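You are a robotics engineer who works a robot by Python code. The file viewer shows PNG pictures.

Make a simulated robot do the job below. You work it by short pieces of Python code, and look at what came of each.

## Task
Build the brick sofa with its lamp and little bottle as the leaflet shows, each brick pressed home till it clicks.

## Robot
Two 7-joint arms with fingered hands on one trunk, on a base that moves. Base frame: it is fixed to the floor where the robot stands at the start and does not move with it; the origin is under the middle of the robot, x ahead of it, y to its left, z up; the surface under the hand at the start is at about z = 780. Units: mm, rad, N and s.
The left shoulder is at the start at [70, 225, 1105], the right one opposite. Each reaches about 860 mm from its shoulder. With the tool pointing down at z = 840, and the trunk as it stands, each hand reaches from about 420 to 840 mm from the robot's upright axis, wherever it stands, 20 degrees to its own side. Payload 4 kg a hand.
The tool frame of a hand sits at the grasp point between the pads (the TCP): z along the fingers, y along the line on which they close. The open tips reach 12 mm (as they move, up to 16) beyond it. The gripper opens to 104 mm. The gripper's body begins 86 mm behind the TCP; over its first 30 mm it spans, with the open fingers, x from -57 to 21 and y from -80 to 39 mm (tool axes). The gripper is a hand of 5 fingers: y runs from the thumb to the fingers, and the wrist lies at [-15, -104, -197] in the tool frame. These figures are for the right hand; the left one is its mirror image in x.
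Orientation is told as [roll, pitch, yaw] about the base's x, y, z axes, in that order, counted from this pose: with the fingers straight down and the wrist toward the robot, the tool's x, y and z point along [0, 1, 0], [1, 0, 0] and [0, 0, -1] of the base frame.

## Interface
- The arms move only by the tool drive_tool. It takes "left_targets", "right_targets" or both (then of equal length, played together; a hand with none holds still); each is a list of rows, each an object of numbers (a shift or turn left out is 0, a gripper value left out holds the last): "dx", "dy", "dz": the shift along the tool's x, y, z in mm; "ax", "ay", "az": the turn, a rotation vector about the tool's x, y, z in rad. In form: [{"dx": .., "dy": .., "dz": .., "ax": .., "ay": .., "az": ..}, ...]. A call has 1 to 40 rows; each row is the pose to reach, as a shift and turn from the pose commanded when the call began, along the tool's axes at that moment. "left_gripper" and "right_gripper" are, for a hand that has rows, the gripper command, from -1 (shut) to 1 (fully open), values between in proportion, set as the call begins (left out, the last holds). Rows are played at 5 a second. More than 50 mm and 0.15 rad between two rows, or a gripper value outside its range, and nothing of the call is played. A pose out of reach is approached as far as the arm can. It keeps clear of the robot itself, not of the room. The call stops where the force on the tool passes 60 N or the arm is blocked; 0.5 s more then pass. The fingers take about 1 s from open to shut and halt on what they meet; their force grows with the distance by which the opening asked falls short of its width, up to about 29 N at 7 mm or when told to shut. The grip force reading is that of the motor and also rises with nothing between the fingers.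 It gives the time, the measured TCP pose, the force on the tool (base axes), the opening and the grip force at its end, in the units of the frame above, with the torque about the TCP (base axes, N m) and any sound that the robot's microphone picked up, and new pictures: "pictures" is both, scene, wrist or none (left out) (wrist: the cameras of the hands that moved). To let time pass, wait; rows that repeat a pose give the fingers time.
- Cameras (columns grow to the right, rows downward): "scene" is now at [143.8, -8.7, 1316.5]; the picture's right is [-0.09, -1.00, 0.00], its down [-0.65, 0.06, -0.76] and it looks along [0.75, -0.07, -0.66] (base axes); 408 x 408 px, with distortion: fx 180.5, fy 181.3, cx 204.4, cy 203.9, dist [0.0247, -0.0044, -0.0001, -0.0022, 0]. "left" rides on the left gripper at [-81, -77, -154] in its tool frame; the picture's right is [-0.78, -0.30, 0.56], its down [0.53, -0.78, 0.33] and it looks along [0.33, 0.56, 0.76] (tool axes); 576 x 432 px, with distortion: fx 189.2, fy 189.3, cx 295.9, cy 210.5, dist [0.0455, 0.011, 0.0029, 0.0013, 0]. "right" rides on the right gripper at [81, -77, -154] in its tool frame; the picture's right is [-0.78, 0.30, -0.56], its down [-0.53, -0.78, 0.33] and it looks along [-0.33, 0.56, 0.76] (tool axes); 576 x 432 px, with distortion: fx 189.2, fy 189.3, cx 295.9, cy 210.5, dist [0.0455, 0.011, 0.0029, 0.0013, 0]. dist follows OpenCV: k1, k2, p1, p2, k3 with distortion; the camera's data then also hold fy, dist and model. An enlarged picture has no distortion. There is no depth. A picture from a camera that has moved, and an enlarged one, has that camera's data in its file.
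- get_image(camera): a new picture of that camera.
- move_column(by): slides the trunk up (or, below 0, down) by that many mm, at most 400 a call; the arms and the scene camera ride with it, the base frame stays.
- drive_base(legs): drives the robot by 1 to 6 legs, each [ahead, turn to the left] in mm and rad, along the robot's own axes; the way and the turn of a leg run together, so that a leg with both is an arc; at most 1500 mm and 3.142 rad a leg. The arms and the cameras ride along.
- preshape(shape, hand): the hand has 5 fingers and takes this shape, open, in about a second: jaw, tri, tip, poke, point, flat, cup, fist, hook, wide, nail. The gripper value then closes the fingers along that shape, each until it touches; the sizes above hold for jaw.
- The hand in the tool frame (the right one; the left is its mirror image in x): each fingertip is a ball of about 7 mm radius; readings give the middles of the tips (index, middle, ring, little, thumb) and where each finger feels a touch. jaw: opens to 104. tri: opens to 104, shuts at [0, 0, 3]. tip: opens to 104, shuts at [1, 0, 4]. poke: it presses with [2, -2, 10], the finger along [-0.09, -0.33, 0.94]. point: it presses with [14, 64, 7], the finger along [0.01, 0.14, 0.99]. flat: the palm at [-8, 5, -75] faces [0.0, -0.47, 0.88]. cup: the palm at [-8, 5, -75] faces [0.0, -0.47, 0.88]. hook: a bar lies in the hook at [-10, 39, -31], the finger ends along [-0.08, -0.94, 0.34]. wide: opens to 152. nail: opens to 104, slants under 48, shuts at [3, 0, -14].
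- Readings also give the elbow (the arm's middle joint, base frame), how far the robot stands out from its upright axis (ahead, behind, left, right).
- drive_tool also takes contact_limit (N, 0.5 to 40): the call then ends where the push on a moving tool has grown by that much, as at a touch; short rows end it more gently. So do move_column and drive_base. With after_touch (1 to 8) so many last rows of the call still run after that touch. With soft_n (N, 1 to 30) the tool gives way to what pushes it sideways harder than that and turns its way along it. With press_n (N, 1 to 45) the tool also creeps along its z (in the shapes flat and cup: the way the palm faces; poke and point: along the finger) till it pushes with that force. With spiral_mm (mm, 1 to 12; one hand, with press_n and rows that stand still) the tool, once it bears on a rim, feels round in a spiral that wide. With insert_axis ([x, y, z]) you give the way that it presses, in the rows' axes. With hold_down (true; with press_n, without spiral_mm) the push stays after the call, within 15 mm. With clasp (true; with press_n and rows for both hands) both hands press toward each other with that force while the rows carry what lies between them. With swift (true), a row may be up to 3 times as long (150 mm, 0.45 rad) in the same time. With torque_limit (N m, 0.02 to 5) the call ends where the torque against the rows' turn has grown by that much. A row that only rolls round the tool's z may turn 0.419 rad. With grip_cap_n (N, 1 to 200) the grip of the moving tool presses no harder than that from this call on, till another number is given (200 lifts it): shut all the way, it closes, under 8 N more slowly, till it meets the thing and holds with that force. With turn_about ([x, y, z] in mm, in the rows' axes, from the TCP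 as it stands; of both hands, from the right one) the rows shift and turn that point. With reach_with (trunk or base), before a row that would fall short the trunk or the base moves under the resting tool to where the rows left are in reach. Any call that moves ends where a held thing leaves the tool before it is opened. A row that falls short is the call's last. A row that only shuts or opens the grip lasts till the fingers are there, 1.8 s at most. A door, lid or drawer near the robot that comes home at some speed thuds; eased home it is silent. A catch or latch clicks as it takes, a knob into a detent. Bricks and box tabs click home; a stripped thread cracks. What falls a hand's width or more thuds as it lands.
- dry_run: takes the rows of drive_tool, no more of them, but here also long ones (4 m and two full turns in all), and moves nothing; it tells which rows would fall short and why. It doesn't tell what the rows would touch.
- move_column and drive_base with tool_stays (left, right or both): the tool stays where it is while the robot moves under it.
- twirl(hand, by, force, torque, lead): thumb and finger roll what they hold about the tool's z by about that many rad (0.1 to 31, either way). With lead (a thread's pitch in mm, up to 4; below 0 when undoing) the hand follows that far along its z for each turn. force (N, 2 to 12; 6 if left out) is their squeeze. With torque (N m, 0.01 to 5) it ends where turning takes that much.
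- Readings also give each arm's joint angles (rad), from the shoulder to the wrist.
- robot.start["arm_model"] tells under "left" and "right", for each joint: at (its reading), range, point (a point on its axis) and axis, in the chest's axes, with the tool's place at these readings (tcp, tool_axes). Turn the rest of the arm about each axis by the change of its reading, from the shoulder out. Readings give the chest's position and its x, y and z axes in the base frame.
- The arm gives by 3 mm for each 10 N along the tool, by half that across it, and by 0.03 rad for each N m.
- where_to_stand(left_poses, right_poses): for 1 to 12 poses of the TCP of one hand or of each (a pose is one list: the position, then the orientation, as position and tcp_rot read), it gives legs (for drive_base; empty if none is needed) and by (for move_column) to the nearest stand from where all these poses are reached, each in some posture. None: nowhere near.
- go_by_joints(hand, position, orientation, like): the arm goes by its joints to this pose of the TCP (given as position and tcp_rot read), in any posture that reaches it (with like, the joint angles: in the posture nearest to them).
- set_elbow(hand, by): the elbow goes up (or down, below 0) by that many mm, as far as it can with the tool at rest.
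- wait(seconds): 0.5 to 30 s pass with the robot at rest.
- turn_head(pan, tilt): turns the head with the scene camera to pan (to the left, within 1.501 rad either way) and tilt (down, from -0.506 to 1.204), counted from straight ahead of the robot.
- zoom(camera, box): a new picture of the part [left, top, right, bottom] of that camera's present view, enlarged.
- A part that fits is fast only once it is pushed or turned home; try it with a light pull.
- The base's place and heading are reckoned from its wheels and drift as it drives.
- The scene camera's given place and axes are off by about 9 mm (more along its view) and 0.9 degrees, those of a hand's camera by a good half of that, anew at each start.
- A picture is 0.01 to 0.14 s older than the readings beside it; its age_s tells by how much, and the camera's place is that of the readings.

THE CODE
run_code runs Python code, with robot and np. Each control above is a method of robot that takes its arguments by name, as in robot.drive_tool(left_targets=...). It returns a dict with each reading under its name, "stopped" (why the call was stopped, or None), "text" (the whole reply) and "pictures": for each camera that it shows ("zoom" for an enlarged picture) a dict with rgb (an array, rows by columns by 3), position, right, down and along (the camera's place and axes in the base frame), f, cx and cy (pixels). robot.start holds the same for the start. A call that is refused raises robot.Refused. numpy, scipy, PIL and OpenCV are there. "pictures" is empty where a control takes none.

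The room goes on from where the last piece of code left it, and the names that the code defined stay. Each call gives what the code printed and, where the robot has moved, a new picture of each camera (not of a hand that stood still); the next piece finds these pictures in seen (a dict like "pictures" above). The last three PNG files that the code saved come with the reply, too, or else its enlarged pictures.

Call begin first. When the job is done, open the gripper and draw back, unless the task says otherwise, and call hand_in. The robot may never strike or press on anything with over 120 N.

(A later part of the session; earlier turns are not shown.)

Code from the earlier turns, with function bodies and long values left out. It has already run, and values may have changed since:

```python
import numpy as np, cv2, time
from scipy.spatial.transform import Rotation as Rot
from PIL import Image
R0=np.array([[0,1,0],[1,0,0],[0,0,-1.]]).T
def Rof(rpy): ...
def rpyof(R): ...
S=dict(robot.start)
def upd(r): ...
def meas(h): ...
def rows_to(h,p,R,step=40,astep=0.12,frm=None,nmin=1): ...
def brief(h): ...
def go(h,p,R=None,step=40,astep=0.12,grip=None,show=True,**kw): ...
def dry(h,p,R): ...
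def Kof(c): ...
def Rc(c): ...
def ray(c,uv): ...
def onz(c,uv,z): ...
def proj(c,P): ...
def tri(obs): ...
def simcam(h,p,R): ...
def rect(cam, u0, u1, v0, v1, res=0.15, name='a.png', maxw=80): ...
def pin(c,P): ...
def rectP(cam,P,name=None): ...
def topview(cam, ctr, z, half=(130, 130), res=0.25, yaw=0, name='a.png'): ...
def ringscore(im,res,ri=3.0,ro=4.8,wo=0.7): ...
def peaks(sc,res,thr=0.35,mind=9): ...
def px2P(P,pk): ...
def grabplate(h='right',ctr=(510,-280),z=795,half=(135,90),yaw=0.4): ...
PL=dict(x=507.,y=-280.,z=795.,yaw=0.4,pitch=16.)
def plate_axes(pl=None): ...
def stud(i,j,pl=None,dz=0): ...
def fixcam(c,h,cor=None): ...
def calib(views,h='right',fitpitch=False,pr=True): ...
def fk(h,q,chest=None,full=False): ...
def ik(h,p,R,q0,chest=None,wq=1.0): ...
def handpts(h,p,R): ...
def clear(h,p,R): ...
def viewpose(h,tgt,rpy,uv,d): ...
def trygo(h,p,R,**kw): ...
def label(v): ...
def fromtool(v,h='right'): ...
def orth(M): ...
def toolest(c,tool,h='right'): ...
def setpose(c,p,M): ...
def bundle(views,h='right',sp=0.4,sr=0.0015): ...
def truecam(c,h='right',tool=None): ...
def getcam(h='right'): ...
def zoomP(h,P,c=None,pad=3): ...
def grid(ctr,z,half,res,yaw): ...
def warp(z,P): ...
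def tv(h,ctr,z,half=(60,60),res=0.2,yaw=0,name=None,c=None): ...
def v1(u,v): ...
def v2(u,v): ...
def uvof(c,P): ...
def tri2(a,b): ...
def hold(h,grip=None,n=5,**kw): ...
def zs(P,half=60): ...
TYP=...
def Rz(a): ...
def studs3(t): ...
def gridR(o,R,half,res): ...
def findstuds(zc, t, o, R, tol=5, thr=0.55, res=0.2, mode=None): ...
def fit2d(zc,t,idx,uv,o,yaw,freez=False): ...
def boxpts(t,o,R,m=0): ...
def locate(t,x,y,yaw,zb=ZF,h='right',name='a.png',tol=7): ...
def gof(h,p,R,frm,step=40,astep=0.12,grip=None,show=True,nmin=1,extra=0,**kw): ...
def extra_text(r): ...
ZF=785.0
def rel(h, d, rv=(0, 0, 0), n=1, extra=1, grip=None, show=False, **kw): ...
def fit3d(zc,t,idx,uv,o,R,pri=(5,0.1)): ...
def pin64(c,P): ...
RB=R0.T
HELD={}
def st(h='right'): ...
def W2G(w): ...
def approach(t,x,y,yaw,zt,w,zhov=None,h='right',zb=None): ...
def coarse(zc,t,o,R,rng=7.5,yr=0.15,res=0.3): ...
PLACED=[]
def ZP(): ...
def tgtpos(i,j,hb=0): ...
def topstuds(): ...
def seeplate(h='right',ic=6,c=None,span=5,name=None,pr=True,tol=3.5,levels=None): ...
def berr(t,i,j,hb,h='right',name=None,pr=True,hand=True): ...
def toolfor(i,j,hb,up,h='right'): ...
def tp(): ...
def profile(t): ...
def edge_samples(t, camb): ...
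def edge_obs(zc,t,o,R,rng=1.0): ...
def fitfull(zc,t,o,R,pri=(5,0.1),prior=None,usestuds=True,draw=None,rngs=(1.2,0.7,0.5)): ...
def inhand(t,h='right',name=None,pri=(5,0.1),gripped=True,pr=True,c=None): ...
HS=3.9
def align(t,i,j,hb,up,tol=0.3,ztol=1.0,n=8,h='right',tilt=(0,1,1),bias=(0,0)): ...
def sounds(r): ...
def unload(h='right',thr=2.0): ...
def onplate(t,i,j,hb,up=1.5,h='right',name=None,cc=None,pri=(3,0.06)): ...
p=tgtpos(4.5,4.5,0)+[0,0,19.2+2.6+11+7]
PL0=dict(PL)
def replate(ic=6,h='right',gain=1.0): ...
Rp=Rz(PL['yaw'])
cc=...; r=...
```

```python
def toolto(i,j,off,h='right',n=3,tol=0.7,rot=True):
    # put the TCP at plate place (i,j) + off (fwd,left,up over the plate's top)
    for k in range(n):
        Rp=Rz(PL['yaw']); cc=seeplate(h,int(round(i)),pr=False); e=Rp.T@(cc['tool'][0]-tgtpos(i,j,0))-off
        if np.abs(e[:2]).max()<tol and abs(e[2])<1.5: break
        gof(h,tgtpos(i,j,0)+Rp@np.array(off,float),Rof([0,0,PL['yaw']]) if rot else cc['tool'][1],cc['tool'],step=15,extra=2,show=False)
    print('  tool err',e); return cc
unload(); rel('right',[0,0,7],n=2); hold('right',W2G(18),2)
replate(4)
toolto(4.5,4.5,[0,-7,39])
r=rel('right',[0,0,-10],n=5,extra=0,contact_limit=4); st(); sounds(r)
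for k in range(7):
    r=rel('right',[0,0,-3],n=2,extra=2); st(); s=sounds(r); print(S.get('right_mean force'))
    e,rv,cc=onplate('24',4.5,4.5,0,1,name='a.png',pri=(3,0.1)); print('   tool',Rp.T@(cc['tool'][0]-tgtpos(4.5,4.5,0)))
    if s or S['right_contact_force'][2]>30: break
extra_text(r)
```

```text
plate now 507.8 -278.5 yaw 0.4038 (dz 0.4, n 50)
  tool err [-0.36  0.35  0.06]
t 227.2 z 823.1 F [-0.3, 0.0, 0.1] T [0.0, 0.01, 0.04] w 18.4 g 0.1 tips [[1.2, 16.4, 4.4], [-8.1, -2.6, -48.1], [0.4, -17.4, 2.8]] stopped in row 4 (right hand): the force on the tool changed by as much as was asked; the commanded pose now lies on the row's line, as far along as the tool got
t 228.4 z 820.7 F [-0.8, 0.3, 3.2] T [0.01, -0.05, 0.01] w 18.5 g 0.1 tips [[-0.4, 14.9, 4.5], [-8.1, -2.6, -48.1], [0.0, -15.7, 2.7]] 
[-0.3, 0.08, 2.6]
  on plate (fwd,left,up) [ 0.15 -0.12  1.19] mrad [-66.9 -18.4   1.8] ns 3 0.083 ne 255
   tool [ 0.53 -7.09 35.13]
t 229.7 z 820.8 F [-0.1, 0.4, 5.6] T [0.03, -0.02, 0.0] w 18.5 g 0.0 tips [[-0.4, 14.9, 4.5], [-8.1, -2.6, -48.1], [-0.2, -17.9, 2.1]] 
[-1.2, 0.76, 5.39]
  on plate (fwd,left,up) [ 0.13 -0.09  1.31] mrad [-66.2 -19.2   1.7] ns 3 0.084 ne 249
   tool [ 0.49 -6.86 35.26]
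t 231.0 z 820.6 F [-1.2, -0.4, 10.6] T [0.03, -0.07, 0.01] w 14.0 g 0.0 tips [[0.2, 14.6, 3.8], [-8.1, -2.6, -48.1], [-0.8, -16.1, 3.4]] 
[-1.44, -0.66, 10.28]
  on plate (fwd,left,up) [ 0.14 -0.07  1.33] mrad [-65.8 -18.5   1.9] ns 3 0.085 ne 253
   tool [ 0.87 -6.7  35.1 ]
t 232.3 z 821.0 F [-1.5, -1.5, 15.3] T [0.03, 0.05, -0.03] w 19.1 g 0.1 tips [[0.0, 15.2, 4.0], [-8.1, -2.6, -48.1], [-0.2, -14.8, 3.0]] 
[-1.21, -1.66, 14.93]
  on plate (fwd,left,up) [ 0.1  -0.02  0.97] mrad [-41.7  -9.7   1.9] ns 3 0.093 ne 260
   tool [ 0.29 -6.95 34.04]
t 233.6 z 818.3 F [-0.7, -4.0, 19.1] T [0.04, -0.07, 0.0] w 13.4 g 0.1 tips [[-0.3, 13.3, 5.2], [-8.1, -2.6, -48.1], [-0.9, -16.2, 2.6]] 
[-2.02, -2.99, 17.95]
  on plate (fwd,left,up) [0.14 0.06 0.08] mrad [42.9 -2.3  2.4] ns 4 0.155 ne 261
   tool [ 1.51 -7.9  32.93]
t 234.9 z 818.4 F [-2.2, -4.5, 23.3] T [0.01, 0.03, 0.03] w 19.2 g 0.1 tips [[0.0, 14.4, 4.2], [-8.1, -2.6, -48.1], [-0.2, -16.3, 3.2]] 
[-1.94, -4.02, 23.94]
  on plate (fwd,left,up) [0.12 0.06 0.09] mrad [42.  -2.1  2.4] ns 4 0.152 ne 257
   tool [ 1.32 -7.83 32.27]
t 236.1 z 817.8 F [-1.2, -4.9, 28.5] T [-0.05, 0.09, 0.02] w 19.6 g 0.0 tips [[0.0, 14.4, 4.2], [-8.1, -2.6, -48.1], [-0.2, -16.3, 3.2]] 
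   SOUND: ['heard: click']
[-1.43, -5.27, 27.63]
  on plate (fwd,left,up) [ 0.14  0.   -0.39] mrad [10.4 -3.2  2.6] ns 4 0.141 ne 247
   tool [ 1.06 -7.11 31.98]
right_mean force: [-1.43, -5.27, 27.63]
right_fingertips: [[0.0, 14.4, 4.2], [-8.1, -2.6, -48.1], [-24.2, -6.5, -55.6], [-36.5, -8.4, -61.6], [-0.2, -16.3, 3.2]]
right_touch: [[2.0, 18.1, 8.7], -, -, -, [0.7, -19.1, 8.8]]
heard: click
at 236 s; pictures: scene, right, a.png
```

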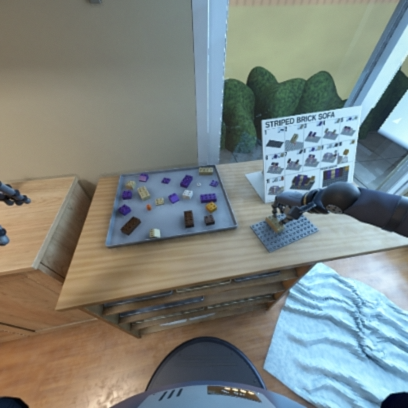

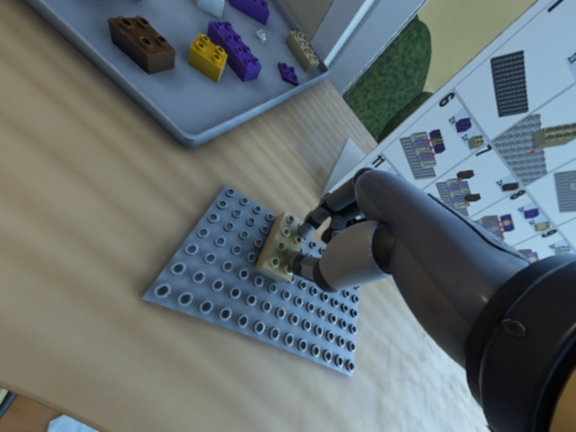

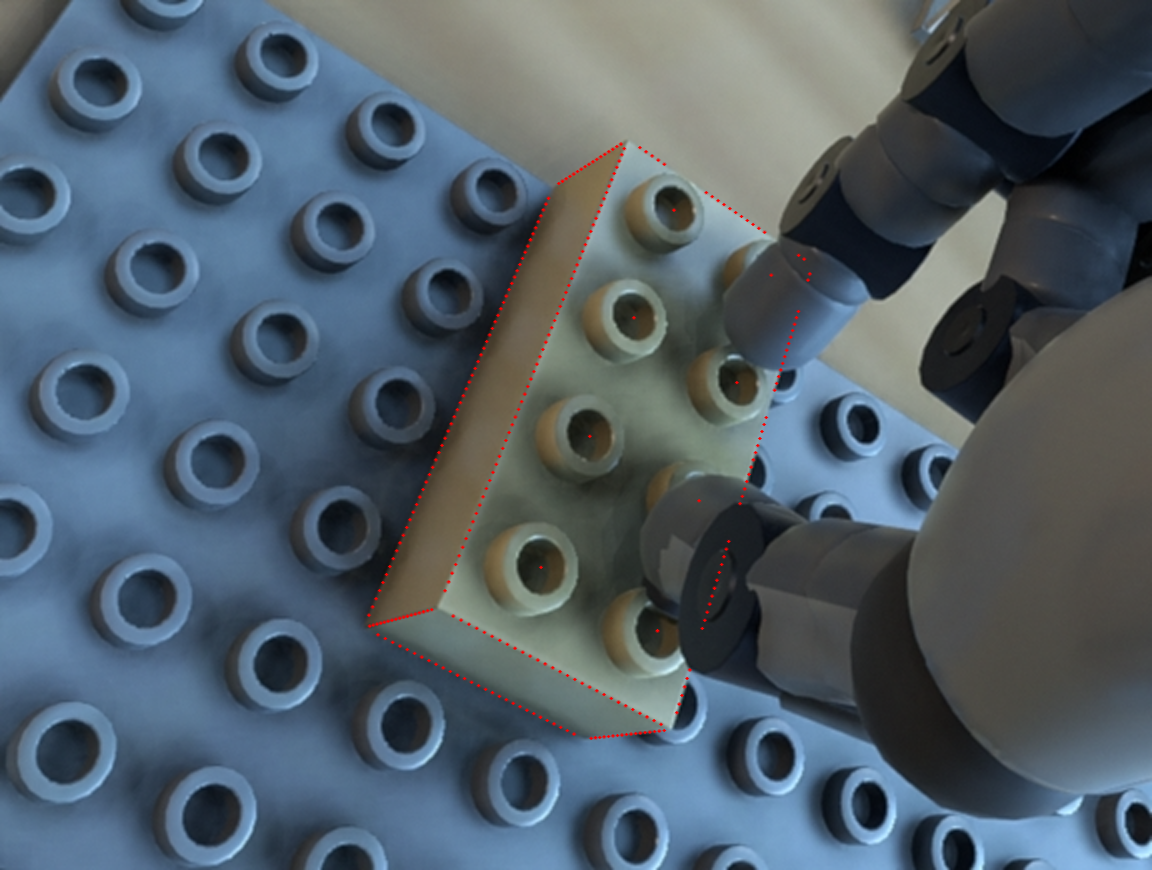

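```python
unload(); rel('right',[0,0,22],n=2); hold('right',W2G(78),2); replate(4)
e,rv,cc=onplate('24',4.5,4.5,0,0,name='a.png')
PLACED.append(('24',4.5,4.5,0))
rel('right',[0,0,40],n=2,extra=0)
trygo('right',[640,-20,870],Rof([0,0,0.9]))
trygo('right',[647,-15,860],Rof([0,0,1.70]))
print(S['right_joint angles'])
o,yaw,zc=locate('24',647,-15,1.70,ZF,name='b.png')
```

```text
Traceback (most recent call last):
  File "code50", line 2, in <module>
    unload(); rel('right',[0,0,22],n=2); hold('right',W2G(78),2); replate(4)
                                                                  ~~~~~~~^^^
  File "code48", line 4, in replate
    c=getcam(h); cc=seeplate(h,ic,c=c,pr=False); p0,Ra=c['tool']; p1,Rb=cc['tool']
                    ~~~~~~~~^^^^^^^^^^^^^^^^^^^
  File "code40", line 30, in seeplate
    MM=np.array(MM);UV=np.array(UV); scl=np.linalg.norm(MM-cc['position'],axis=1)[:,None]/zc['f']
                                                        ~~^~~~~~~~~~~~~~~
ValueError: operands could not be broadcast together with shapes (0,) (3,)
at 243 s; pictures: scene, right, 596_zoom.png
```

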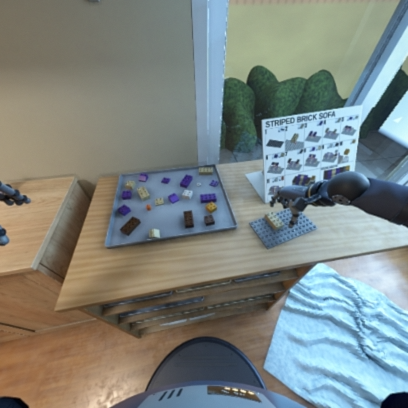

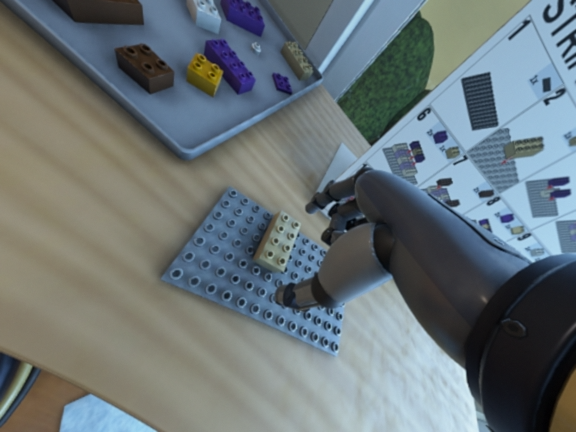

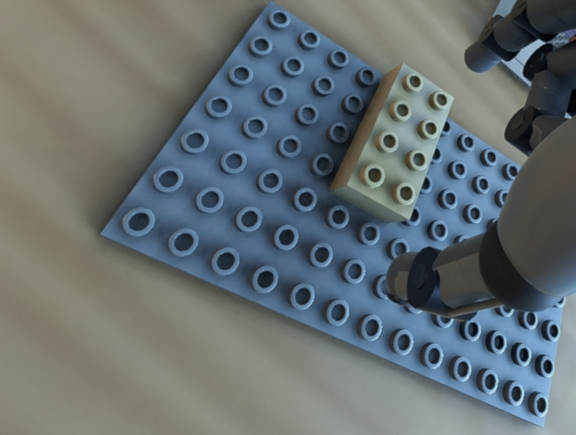

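```python
def findplate(h='right',rng=22,yr=0.12):
    c=getcam(h); ts=topstuds(); Rp=Rz(PL['yaw']); res=0.5
    zc=zoomP(h,gridR(stud(6,3),Rp,(104+rng,56+rng),10),c); sc={}
    for lv in set(ts.values()):
        P=gridR(stud(6,3,dz=lv),Rp,(110+rng+10,62+rng+10),0.25); s=ringscore(warp(zc,P),0.25,2.8,4.75)
        sc[lv]=cv2.dilate(np.clip(s,0,1.2)**3,np.ones((5,5)))
    cy,cx=(62+rng+10)/.25,(110+rng+10)/.25; d=np.arange(-rng,rng+.01,0.7); DX,DY=np.meshgrid(d,d); best=(-1,)
    for a in np.arange(-yr,yr+1e-6,0.008):
        s=0
        for (i,j),lv in ts.items():
            m=Rz(a)@np.array([(j-3)*16,-(i-6)*16,0.]); s=s+sc[lv][np.clip((cy-(m[0]+DX)/.25).astype(int),0,sc[lv].shape[0]-1),np.clip((cx-(m[1]+DY)/.25).astype(int),0,sc[lv].shape[1]-1)]
        k=np.argmax(s)
        if s.flat[k]>best[0]: best=(s.flat[k],DX.flat[k],DY.flat[k],a)
    q=Rp@np.array([best[1],best[2],0]); PL['x']+=q[0]; PL['y']+=q[1]; PL['yaw']+=best[3]
PLACED.append(('24',4.5,4.5,0))
findplate(); replate(5); print(PL0)
e,rv,cc=onplate('24',4.5,4.5,0,0,name='a.png')
```

```text
plate now 518.8 -277.1 yaw 0.3877 (dz 0.4, n 58)
{'x': np.float64(508.5614636365263), 'y': np.float64(-275.37396057619833), 'z': np.float64(790.2107825960618), 'yaw': np.float64(0.399584722679595), 'pitch': 16.0}
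  on plate (fwd,left,up) [ 0.03  0.1  -0.25] mrad [10.4 -1.2  2.5] ns 8 0.100 ne 297
at 243 s; pictures: a.png
```

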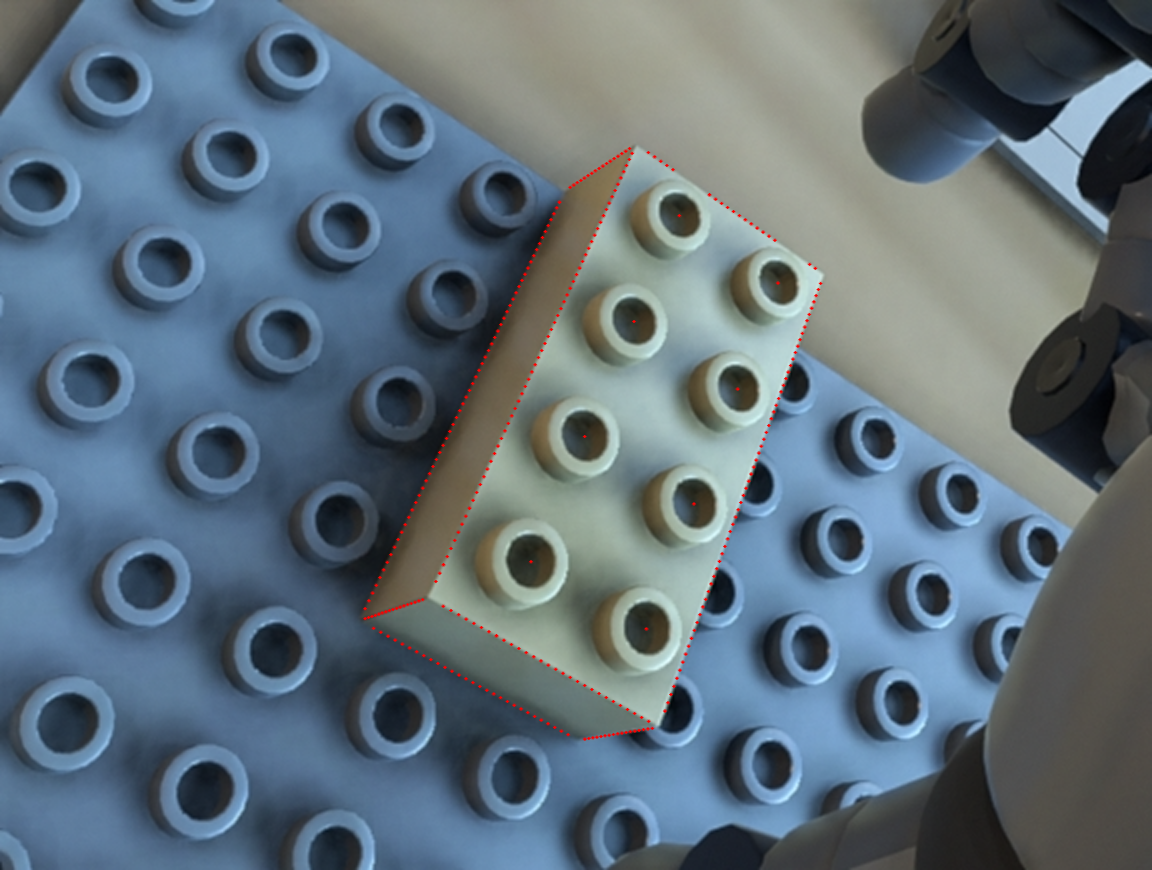

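```python
brief('right'); print(Rz(PL['yaw']).T@(cc['tool'][0]-tgtpos(4.5,4.5,0)))
rel('right',[0,0,30],n=2,extra=0)
trygo('right',[640,-20,870],Rof([0,0,0.9]))
trygo('right',[647,-15,860],Rof([0,0,1.70]))
print(S['right_joint angles'])
o,yaw,zc=locate('24',647,-15,1.70,ZF,name='b.png')
```

```text
right t 243.2 pos [523.1, -255.6, 844.5] rot [0.0, -0.001, 0.408] F [-0.5, 0.1, 0.0] T [0.03, 0.01, -0.03] w 79.6 g 0.0 stop None
[-11.89  -4.44  56.9 ]
right t 245.9 pos [637.9, -20.3, 872.6] rot [0.004, 0.009, 0.899] F [0.2, -0.2, -0.5] T [0.02, -0.02, 0.0] w 79.6 g 0.1 stop None
right t 247.7 pos [649.8, -13.5, 856.0] rot [-0.006, -0.004, 1.702] F [1.1, 0.0, -0.4] T [-0.02, -0.01, -0.02] w 79.6 g 0.0 stop None
[1.349, 0.113, -1.239, 0.627, 1.817, -1.354, -1.297]
located [647.75 -14.72 785.  ] yaw 1.703 n 8 sc [1.37 1.4  1.38 1.39 1.38 1.4  1.35 1.38] rms 0.09 | free z [648.19 -14.15  -1.25] 0.02
at 248 s; pictures: scene, right, b.png
```

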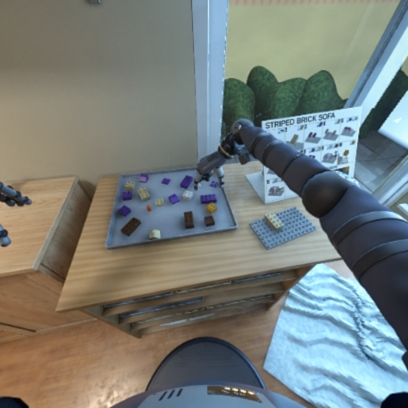

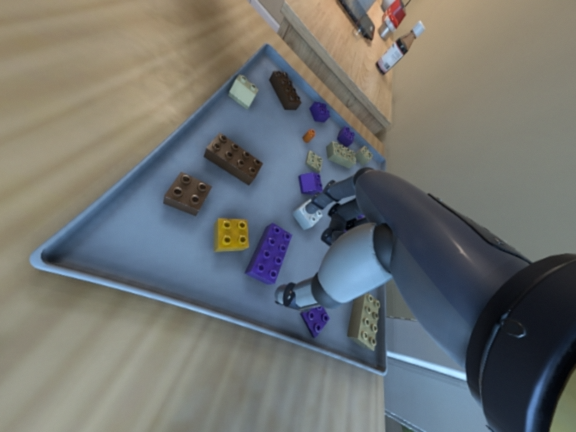

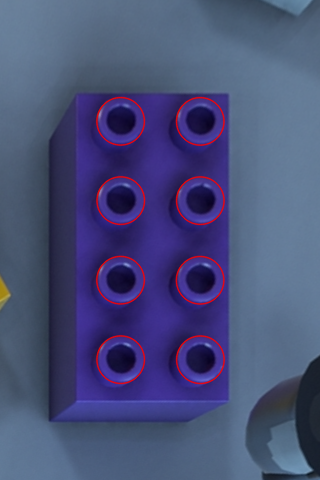

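```python
ZF=784.2
def pick(t,x,y,yaw,w=None,dz=13.5,cap=10,shift=0.0,zb=None,h='right',lat=0.0,held=None,hov=None):
    zb=ZF if zb is None else zb; T=TYP[t]; w=w or T['L']+12
    o,yaw,zc=locate(t,x,y,yaw,zb,name=None)
    a=np.array([np.cos(yaw),np.sin(yaw),0]); l=np.array([-a[1],a[0],0]); zh=hov or max(zb+T['H']+HS+16,zb+dz+12)
    gof(h,np.r_[(o+a*shift+l*lat)[:2],zh],Rof([0,0,yaw]),zc['tool'],step=15,extra=2,grip=W2G(w),show=False)
    for k in range(3):
        o,yaw,zc=locate(t,o[0],o[1],yaw,zb,name=None); e=zc['tool'][0]-(o+a*shift+l*lat)
        if np.abs(e[:2]).max()<0.9: break
        gof(h,np.r_[(o+a*shift+l*lat)[:2],zh],Rof([0,0,yaw]),zc['tool'],extra=2,show=False)
    gof(h,np.r_[(o+a*shift+l*lat)[:2],zb+dz],Rof([0,0,yaw]),zc['tool'],step=5,contact_limit=3,extra=1)
    HELD.clear(); HELD.update(o=np.array([-lat,-shift,dz]),R=RB); zc=inhand(t,name='a.png',gripped=False)
    return zc
def centre_on(t,dz,shift=0.0,lat=0.0,tol=0.6,h='right'):
    for k in range(4):
        e=R0@HELD['o']+[shift,lat,dz]
        if abs(e[1])<tol and abs(e[0])<1.5 and abs(e[2])<0.8: break
        Rt=meas(h)[1]; rel(h,Rt@R0.T@e,extra=2); HELD['o']=HELD['o']-R0.T@e; inhand(t,gripped=False)
def grab(t,cap=10,h='right',lift=8):
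    hold(h,-1,3,grip_cap_n=cap); st(); inhand(t)
    r=rel(h,[0,0,lift],n=2,extra=1); st(); return inhand(t,name='a.png')
pick('24',648,-14.5,1.703,w=75,shift=1.0); centre_on('24',13.5,1.0); st()
grab('24')
```

```text
located [648.02 -14.36 784.2 ] yaw 1.702 n 8 sc [1.35 1.4  1.39 1.41 1.4  1.4  1.33 1.38] rms 0.04 | free z [648.18 -14.15  -0.47] 0.01
located [647.96 -15.1  784.2 ] yaw 1.700 n 8 sc [1.27 1.39 1.33 1.42 1.31 1.4  1.1  1.29] rms 0.06 | free z [648.16 -14.87  -0.42] 0.05
located [648.59 -15.35 784.2 ] yaw 1.702 n 8 sc [1.25 1.39 1.37 1.42 1.39 1.4  1.25 1.31] rms 0.07 | free z [648.81 -15.09  -0.51] 0.05
right t 251.5 pos [648.1, -13.9, 798.7] rot [0.005, 0.005, 1.705] F [-0.3, 1.1, 0.3] T [-0.05, -0.04, -0.03] w 75.0 g 0.1 stop None
in hand [  0.92   0.58 -14.4 ] mrad [-8.5  3.8 -7.5] ns 7 0.247 ne 258 zbot 784.0
in hand [ -0.78  -0.26 -13.83] mrad [-8.2 11.1 -7.2] ns 6 0.249 ne 255 zbot 783.6
t 252.4 z 797.3 F [0.2, 0.1, -0.9] T [-0.04, -0.01, 0.03] w 75.0 g 0.0 tips [[0.4, 43.7, 3.5], [-9.7, -3.0, -47.8], [-0.3, -45.2, 3.2]] 
t 253.9 z 798.9 F [-1.5, 0.0, 9.1] T [0.08, 0.04, 0.0] w 53.7 g 10.4 tips [[0.0, 32.6, 4.1], [-9.3, -3.3, -48.8], [-0.4, -36.8, 3.0]] 
in hand [ -1.59  -0.56 -15.75] mrad [-7.5  8.  -3.8] ns 6 0.166 ne 225 zbot 783.5
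t 255.0 z 804.3 F [0.2, 0.1, -0.3] T [-0.01, 0.02, 0.03] w 50.6 g 10.2 tips [[-0.3, 30.9, 4.1], [-9.5, -2.2, -58.7], [0.0, -35.3, 2.7]] 
in hand [ -1.37  -0.28 -16.27] mrad [-7.2 13.3 -4. ] ns 6 0.137 ne 215 zbot 788.2
at 255 s; pictures: scene, right, a.png
```

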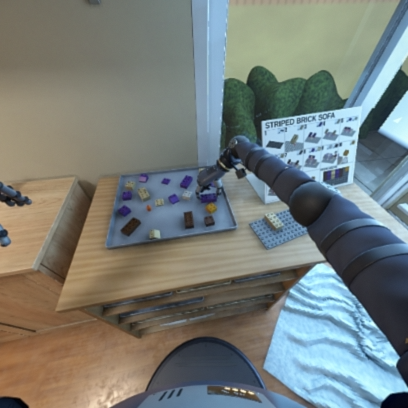

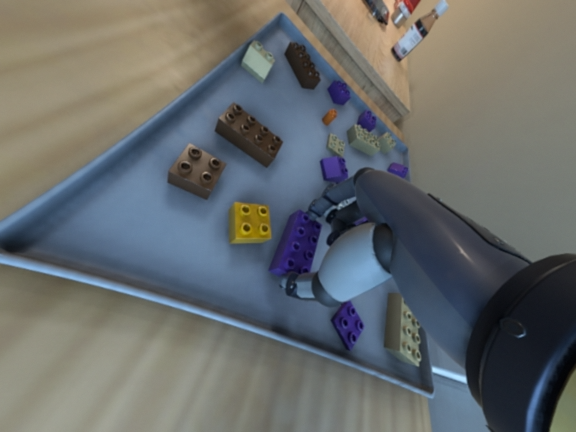

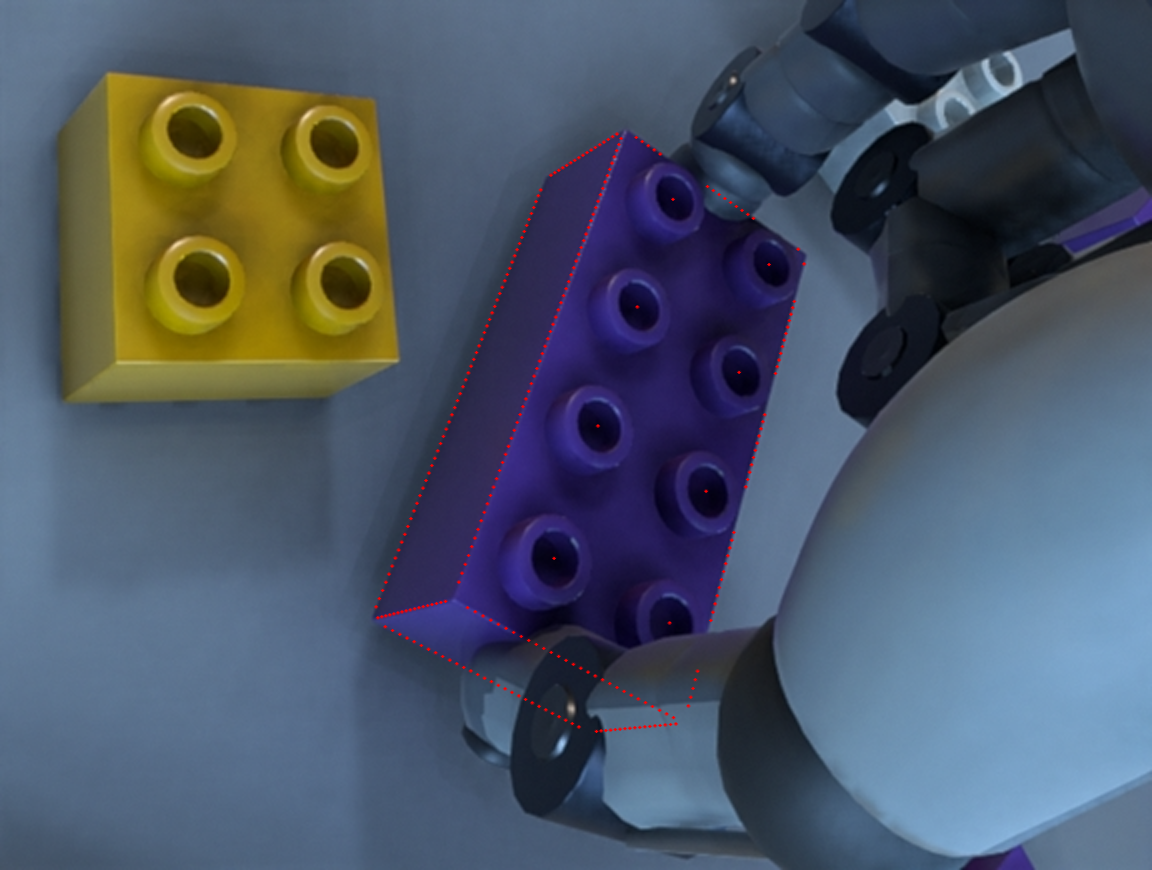

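```python
def carry(t,i,j,hb,side=(0,0),up0=45,h='right',zt=875,via=None):
    p,R=meas(h)
    if p[2]<zt-5: rel(h,[0,0,zt-p[2]],n=int((zt-p[2])/25)+1,extra=0)
    if via: trygo(h,via[0],Rof(via[1]),step=35,show=False)
    p,R=toolfor(i,j,hb,up0); p=p+Rz(PL['yaw'])@np.array([side[0],side[1],0]); p2=p.copy(); p2[2]=max(p[2],zt)
    assert trygo(h,p2,R,step=35,show=False)
    go(h,p,R,step=20,show=False); hold(h,None,2); findplate(rng=10,yr=0.04); replate(int(round(i))); st()
def lower(t,i,j,hb,up,bias=(0,0),h='right',cl=3):
    Rp=Rz(PL['yaw']); e,rv,cc=berr(t,i,j,hb,pr=False); d=np.array([bias[0],bias[1],up])-e
    rel(h,Rp@d,n=int(abs(d[2])/5)+1,extra=1,contact_limit=cl); st()
def seat(t,i,j,hb,F=6,h='right',nmax=6):
    for k in range(nmax):
        Fm=np.array(S.get(h+'_mean force') or [0,0,0.]); d=np.where(abs(Fm)>0.8,np.clip(Fm*0.2,-.6,.6),0); d[2]=-1.8
        r=rel(h,d,n=2,extra=2); s=sounds(r); print('  F',S.get(h+'_mean force'),'T',S[h+'_torque'],S['stopped'] or '')
        e,rv,cc=berr(t,i,j,hb,pr=False)
        if s or S[h+'_mean force'][2]>F: break
    Image.fromarray(cc['rgb']).save('a.png'); return e,rv,cc
carry('24',6.5,4.5,0,(0,-2))
align('24',6.5,4.5,0,27,tol=0.8,ztol=2,bias=(0,-2))
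lower('24',6.5,4.5,0,7,(0,-2))
e,rv,cc=align('24',6.5,4.5,0,6,tol=0.35,bias=(0,-0.3)); st()
Image.fromarray(cc['rgb']).save('a.png')
```

```text
plate now 519.1 -276.4 yaw 0.3855 (dz 0.0, n 58)
t 260.1 z 845.2 F [0.2, 0.2, -0.2] T [-0.02, 0.02, -0.03] w 50.6 g 10.4 tips [[-0.3, 30.9, 4.1], [-8.9, -1.6, -59.7], [0.0, -35.3, 2.7]] 
  brick-target (fwd,left,up) [-1.18 -1.07 43.21] mrad [-7.7  5.2  5.8] | tool [ 544.65 -275.09  845.74]
  brick-target (fwd,left,up) [-0.58 -1.1  26.93] mrad [-7.2  4.4  6.3] | tool [ 545.2  -274.9   829.46]
  brick-target (fwd,left,up) [-0.86 -2.   27.8 ] mrad [-7.4  4.7 -2.7] | tool [ 545.3  -275.84  830.32]
  brick-target (fwd,left,up) [-1.06 -2.96 27.71] mrad [-7.2  4.4 -2.3] | tool [ 545.47 -276.81  830.23]
  brick-target (fwd,left,up) [ 0.28 -2.41 28.55] mrad [-7.4  4.4 -2.4] | tool [ 546.51 -275.8   831.08]
  brick-target (fwd,left,up) [ 0.19 -2.34 28.69] mrad [-7.5  5.4 -3.2] | tool [ 546.5  -275.8   831.08]
t 264.7 z 808.5 F [0.1, -0.4, 0.3] T [-0.04, 0.02, 0.01] w 50.4 g 10.0 tips [[-0.3, 30.9, 4.1], [-8.9, -1.6, -59.7], [-1.9, -35.7, 2.8]] 
  brick-target (fwd,left,up) [-0.73 -1.62  6.57] mrad [-20.7   3.4  15.2] | tool [ 545.31 -274.31  809.21]
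  brick-target (fwd,left,up) [ 0.62 -1.03  6.37] mrad [-21.5   3.7  -2.6] | tool [ 546.37 -273.26  809.  ]
  brick-target (fwd,left,up) [ 0.46 -1.77  5.85] mrad [-21.5   3.6  -0.6] | tool [ 546.49 -274.    808.48]
  brick-target (fwd,left,up) [ 0.56 -0.98  5.53] mrad [-20.5   4.4   0.5] | tool [ 546.3  -273.24  808.16]
  brick-target (fwd,left,up) [ 0.42 -1.2   5.54] mrad [-21.4   3.6  -0.1] | tool [ 546.24 -273.49  808.17]
  brick-target (fwd,left,up) [ 0.83 -0.96  6.41] mrad [-21.3   3.1   0.6] | tool [ 546.52 -273.12  809.05]
  brick-target (fwd,left,up) [ 0.12 -0.97  6.24] mrad [-21.2   3.4   1.1] | tool [ 545.87 -273.39  808.87]
Traceback (most recent call last):
  File "code54", line 22, in <module>
    e,rv,cc=align('24',6.5,4.5,0,6,tol=0.35,bias=(0,-0.3)); st()
            ~~~~~^^^^^^^^^^^^^^^^^^^^^^^^^^^^^^^^^^^^^^^^^
  File "code44", line 6, in align
    e,rv,cc=berr(t,i,j,hb,h,pr=False,hand=(k==0)); d=np.array([bias[0],bias[1],up])-e; rv=rv*np.array(tilt)
            ~~~~^^^^^^^^^^^^^^^^^^^^^^^^^^^^^^^^^
  File "code40", line 44, in berr
    cc=seeplate(h,ic=int(round(i)),name=name,pr=pr); p,Rt=cc['tool']; o=p+Rt@HELD['o']; R=Rt@HELD['R']; Rp=Rz(PL['yaw'])
  File "code40", line 30, in seeplate
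    MM=np.array(MM);UV=np.array(UV); scl=np.linalg.norm(MM-cc['position'],axis=1)[:,None]/zc['f']
                                                        ~~^~~~~~~~~~~~~~~
ValueError: operands could not be broadcast together with shapes (0,) (3,)
at 270 s; pictures: scene, right, 683_zoom.png, 686_zoom.png, 689_zoom.png
```

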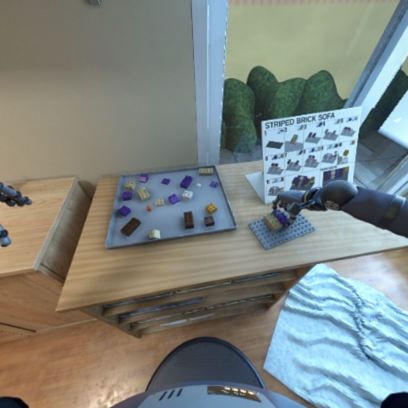

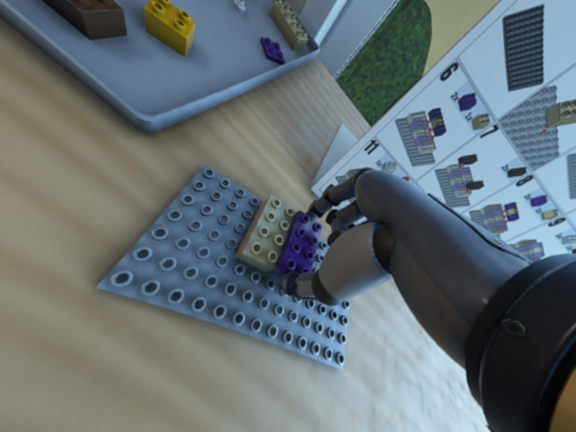

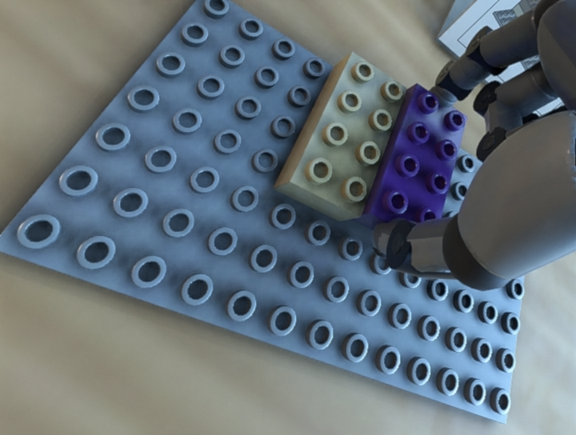

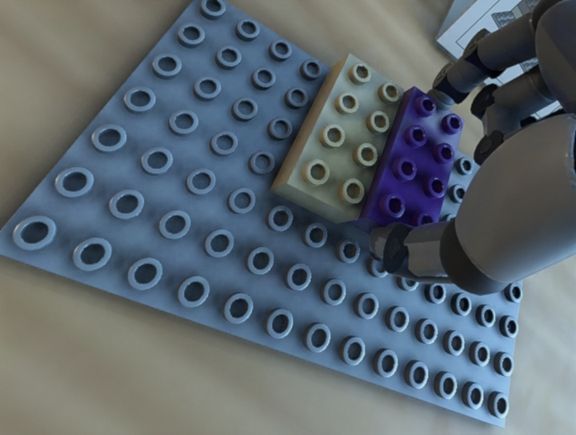

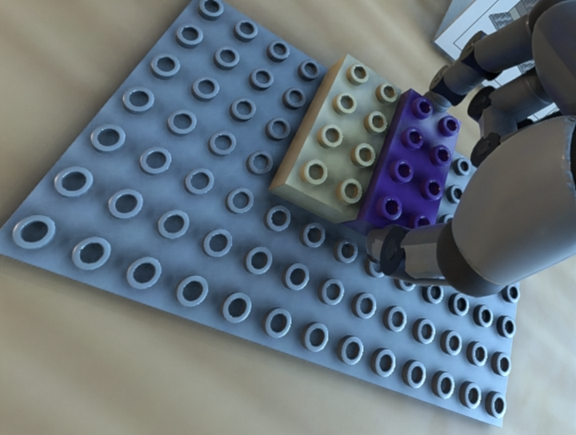

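```python
def occluded(Wp,cam,m=1.0,skip=None):
    occ=np.zeros(len(Wp),bool); Rp=Rz(PL['yaw'])
    for b in PLACED:
        if skip is not None and np.linalg.norm(tgtpos(*b[1:])-skip)<5: continue
        t,i,j,hb=b; T=TYP[t]; o=tgtpos(i,j,hb); A=(Wp-o)@Rp; C=(cam-o)@Rp; D=C-A
        boxes=[(np.array([-T['L']/2-m,-T['W']/2-m,0]),np.array([T['L']/2+m,T['W']/2+m,T['H']+m]))]+[(np.array([x-5.2,y-5.2,T['H']]),np.array([x+5.2,y+5.2,T['H']+HS+.3])) for x,y in T['st']]
        for lo,hi in boxes:
            t1=(lo-A)/D;t2=(hi-A)/D; tn=np.minimum(t1,t2).max(1); tf=np.maximum(t1,t2).min(1); occ|=(tf>np.maximum(tn,0.002))
    return occ
_edge_obs0=edge_obs
def edge_obs(zc,t,o,R,rng=1.0):
    P,U,N,I,ppm=_edge_obs0(zc,t,o,R,rng); ok=~occluded(o+P@R.T,zc['position'],skip=o); return P[ok],U[ok],N[ok],I[ok],ppm
_seeplate0=seeplate
def seeplate(h='right',ic=6,c=None,span=5,name=None,pr=True,tol=3.5,levels=None):
    c=c or getcam(h)
    try:
        cc=_seeplate0(h,ic,c,span,name,pr,tol,levels); assert len(cc['match'][0])>=12
    except Exception:
        findplate(); cc=_seeplate0(h,ic,c,span,name,pr,tol,levels)
    p0,Ra=c['tool']; p1,Rb=cc['tool']
    if np.linalg.norm((p1-p0)[:2])>2.0:
        dy=Rot.from_matrix(Ra@Rb.T).as_rotvec()[2]; q=np.array([PL['x'],PL['y'],PL['z']]); q2=p0+Ra@Rb.T@(q-p1)
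        PL['x'],PL['y']=q2[:2]; PL['yaw']+=dy; print('  [plate moved to %.1f %.1f yaw %.4f]'%(PL['x'],PL['y'],PL['yaw']))
        cc=_seeplate0(h,ic,c,span,name,pr,tol,levels)
    return cc
def replate(ic=6,h='right',gain=1.0):
    c=getcam(h); cc=seeplate(h,ic,c=c,pr=False); p0,Ra=c['tool']; p1,Rb=cc['tool']
    dy=Rot.from_matrix(Ra@Rb.T).as_rotvec()[2]; q=np.array([PL['x'],PL['y'],PL['z']]); q2=p0+Ra@Rb.T@(q-p1)
    PL['x']+=gain*(q2[0]-q[0]); PL['y']+=gain*(q2[1]-q[1]); PL['yaw']+=gain*dy
    print('plate now %.1f %.1f yaw %.4f (dz %.1f, n %d)'%(PL['x'],PL['y'],PL['yaw'],q2[2]-q[2],len(cc['match'][0])))
findplate(); replate(6)
e,rv,cc=berr('24',6.5,4.5,0,name='b.png'); print(HELD['info']); st()
```

```text
plate now 516.8 -272.9 yaw 0.3830 (dz -0.1, n 53)
in hand [ -1.57  -1.07 -16.54] mrad [-5.2  0.   1.7] ns 5 0.127 ne 127 zbot 792.0
plate: n 53 med 0.043 tool corr [-0.02  0.02  0.13] [-1.56 -0.37 -0.03]
  brick-target (fwd,left,up) [-0.47 -0.48  5.81] mrad [-15.5  -1.9 -12.8] | tool [ 542.77 -270.22  808.65]
{'ns': 5, 'srms': 0.12659164770039485, 'ne': 127, 'byedge': {1: 0.04, 2: -0.01, 3: -0.01, 4: -0.01, 5: 0.05, 6: -0.43, 7: 0.12, 8: -0.1}}
t 269.7 z 809.2 F [-0.3, -0.5, 0.3] T [0.01, -0.01, 0.04] w 50.3 g 10.2 tips [[-0.3, 30.9, 4.1], [-8.9, -1.6, -59.7], [0.4, -35.2, 2.9]]
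at 270 s; pictures: a.png, b.png
```

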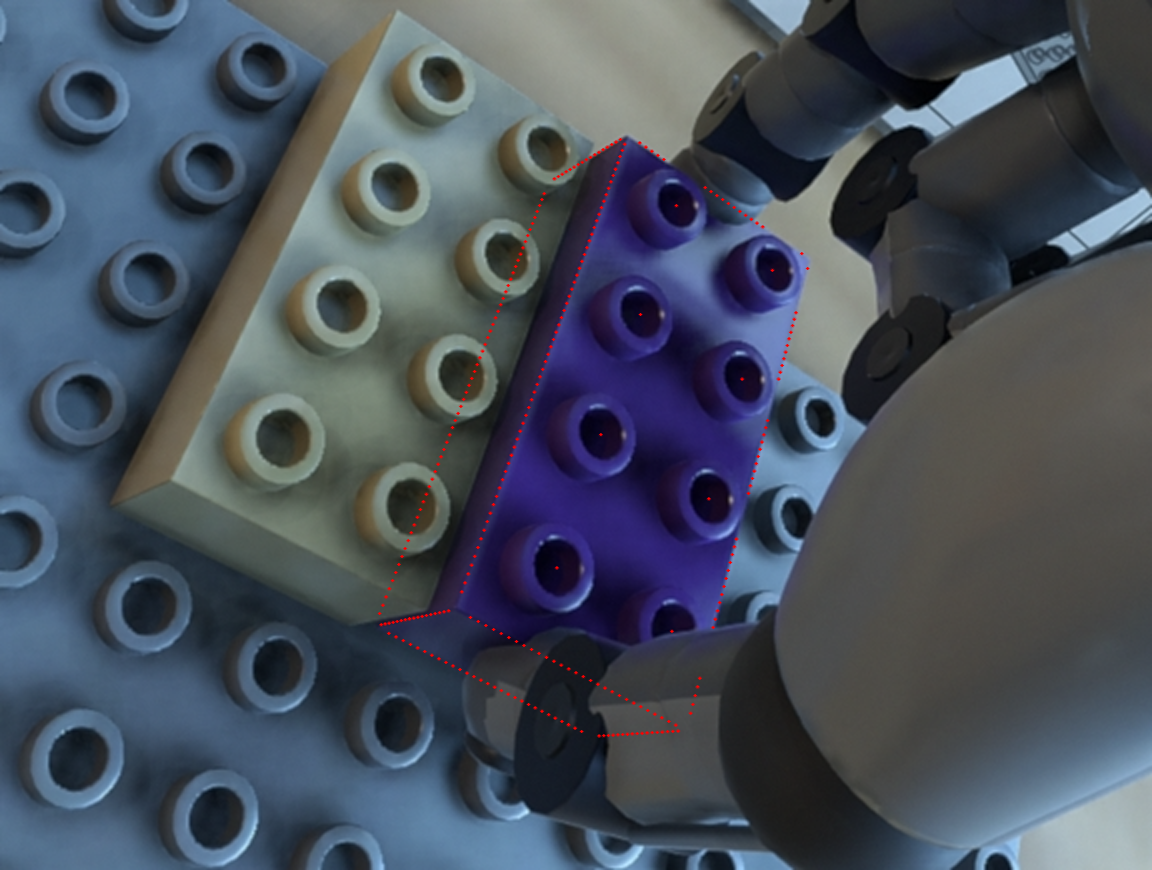

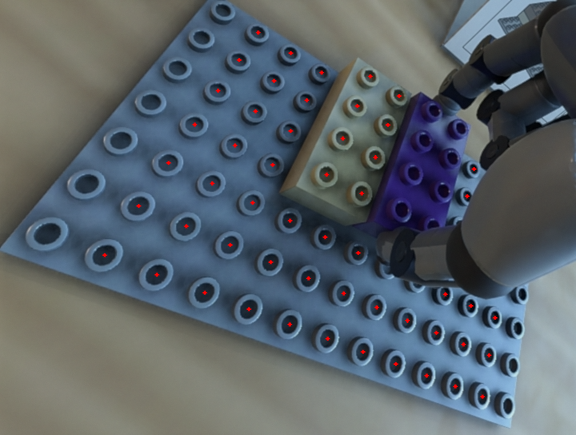

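```python
e,rv,cc=align('24',6.5,4.5,0,5.5,tol=0.5,bias=(0,-0.3),n=3,tilt=(0.7,1,1)); st()
e,rv,cc=seat('24',6.5,4.5,0,F=5)
```

```text
brick-target (fwd,left,up) [-0.26 -0.7   5.53] mrad [-19.3  -4.6 -11.8] | tool [ 542.77 -270.22  808.65]
  brick-target (fwd,left,up) [-0.07 -0.48  6.33] mrad [ 0.1 -3.4 -2.6] | tool [ 542.98 -270.24  809.46]
t 270.4 z 810.0 F [0.3, -0.6, -0.5] T [-0.01, 0.04, -0.02] w 50.3 g 9.8 tips [[-0.3, 30.9, 4.1], [-8.9, -1.6, -59.7], [0.4, -35.2, 2.9]] 
  F [0.63, -0.27, 0.4] T [0.04, 0.02, -0.01] 
  brick-target (fwd,left,up) [0.05 0.05 5.43] mrad [ 4.5 -2.1 -2.5] | tool [ 543.12 -269.82  808.32]
  F [-0.11, 0.05, 0.18] T [-0.03, -0.03, -0.03] 
  [plate moved to 517.1 -270.6 yaw 0.3811]
  brick-target (fwd,left,up) [ 1.14 -2.2   2.03] mrad [-17.  -29.8   8.7] | tool [ 543.3  -268.72  806.61]
  F [-0.72, -0.53, 4.9] T [0.03, -0.07, 0.05] 
  brick-target (fwd,left,up) [ 0.82 -2.09  2.07] mrad [-10.5 -30.7   7.5] | tool [ 543.43 -268.68  805.81]
  F [-0.98, -1.24, 6.33] T [0.01, 0.02, -0.01] 
  brick-target (fwd,left,up) [ 0.58 -1.53  2.52] mrad [ -5.3 -25.1   4.3] | tool [ 543.73 -268.1   805.52]
at 274 s; pictures: scene, right, a.png
```

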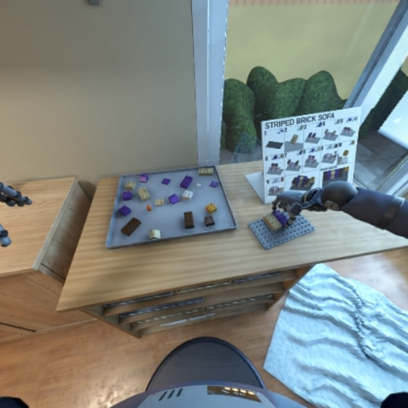

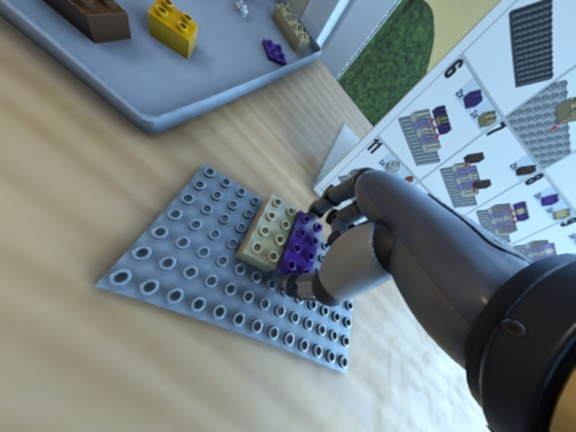

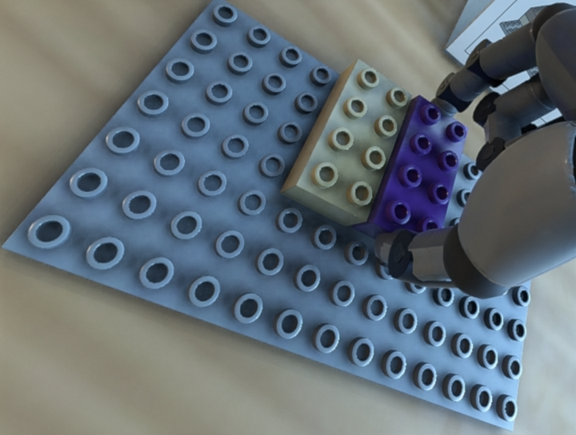

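```python
e,rv,cc=berr('24',6.5,4.5,0,name='b.png'); print(HELD['info'])
Rp=Rz(PL['yaw']); c=robot.get_image(camera='right')['pictures']['right']; c=setpose(c,cc['position'],Rc(cc)); c['tool']=cc['tool']
o=tgtpos(6.5,4.5,0)+[0,0,2.9]; zc=zoomP('right',boxpts('24',o,Rp,9),c)
idx,uv,sc,d=findstuds(zc,'24',o,Rp,3); print(sc); print(((onz(zc,uv,o[2]+19.2+HS)-(o+studs3('24')[idx]@Rp.T))@Rp)[:,:2])
Image.fromarray(np.clip((d/255.)**0.6*255,0,255).astype(np.uint8)).resize((640,960)).save('c.png')
```

```text
in hand [ -0.77  -2.48 -17.13] mrad [-18.7 -26.   13.1] ns 5 0.215 ne 122 zbot 788.5
plate: n 52 med 0.044 tool corr [ 0.46  1.53 -0.12] [-1.34 -2.06 -1.03]
  brick-target (fwd,left,up) [ 0.97 -1.92  2.05] mrad [-11.3 -31.1   7.5] | tool [ 543.73 -268.1   805.52]
{'ns': 5, 'srms': 0.2152020356540424, 'ne': 122, 'byedge': {1: -0.0, 2: 0.02, 3: -0.02, 4: -0.0, 5: 0.01, 6: 0.02, 7: 0.14, 8: -0.11}}
[0.57 1.4  1.19 1.42 0.89 1.25 0.83 1.21]
[[-0.16 -1.33]
 [-0.29 -1.26]
 [-0.32 -1.41]
 [-0.2  -1.35]
 [-0.18 -1.82]
 [-0.22 -1.52]
 [ 0.17 -1.95]
 [ 0.21 -1.45]]
at 274 s; pictures: a.png, b.png, c.png
```

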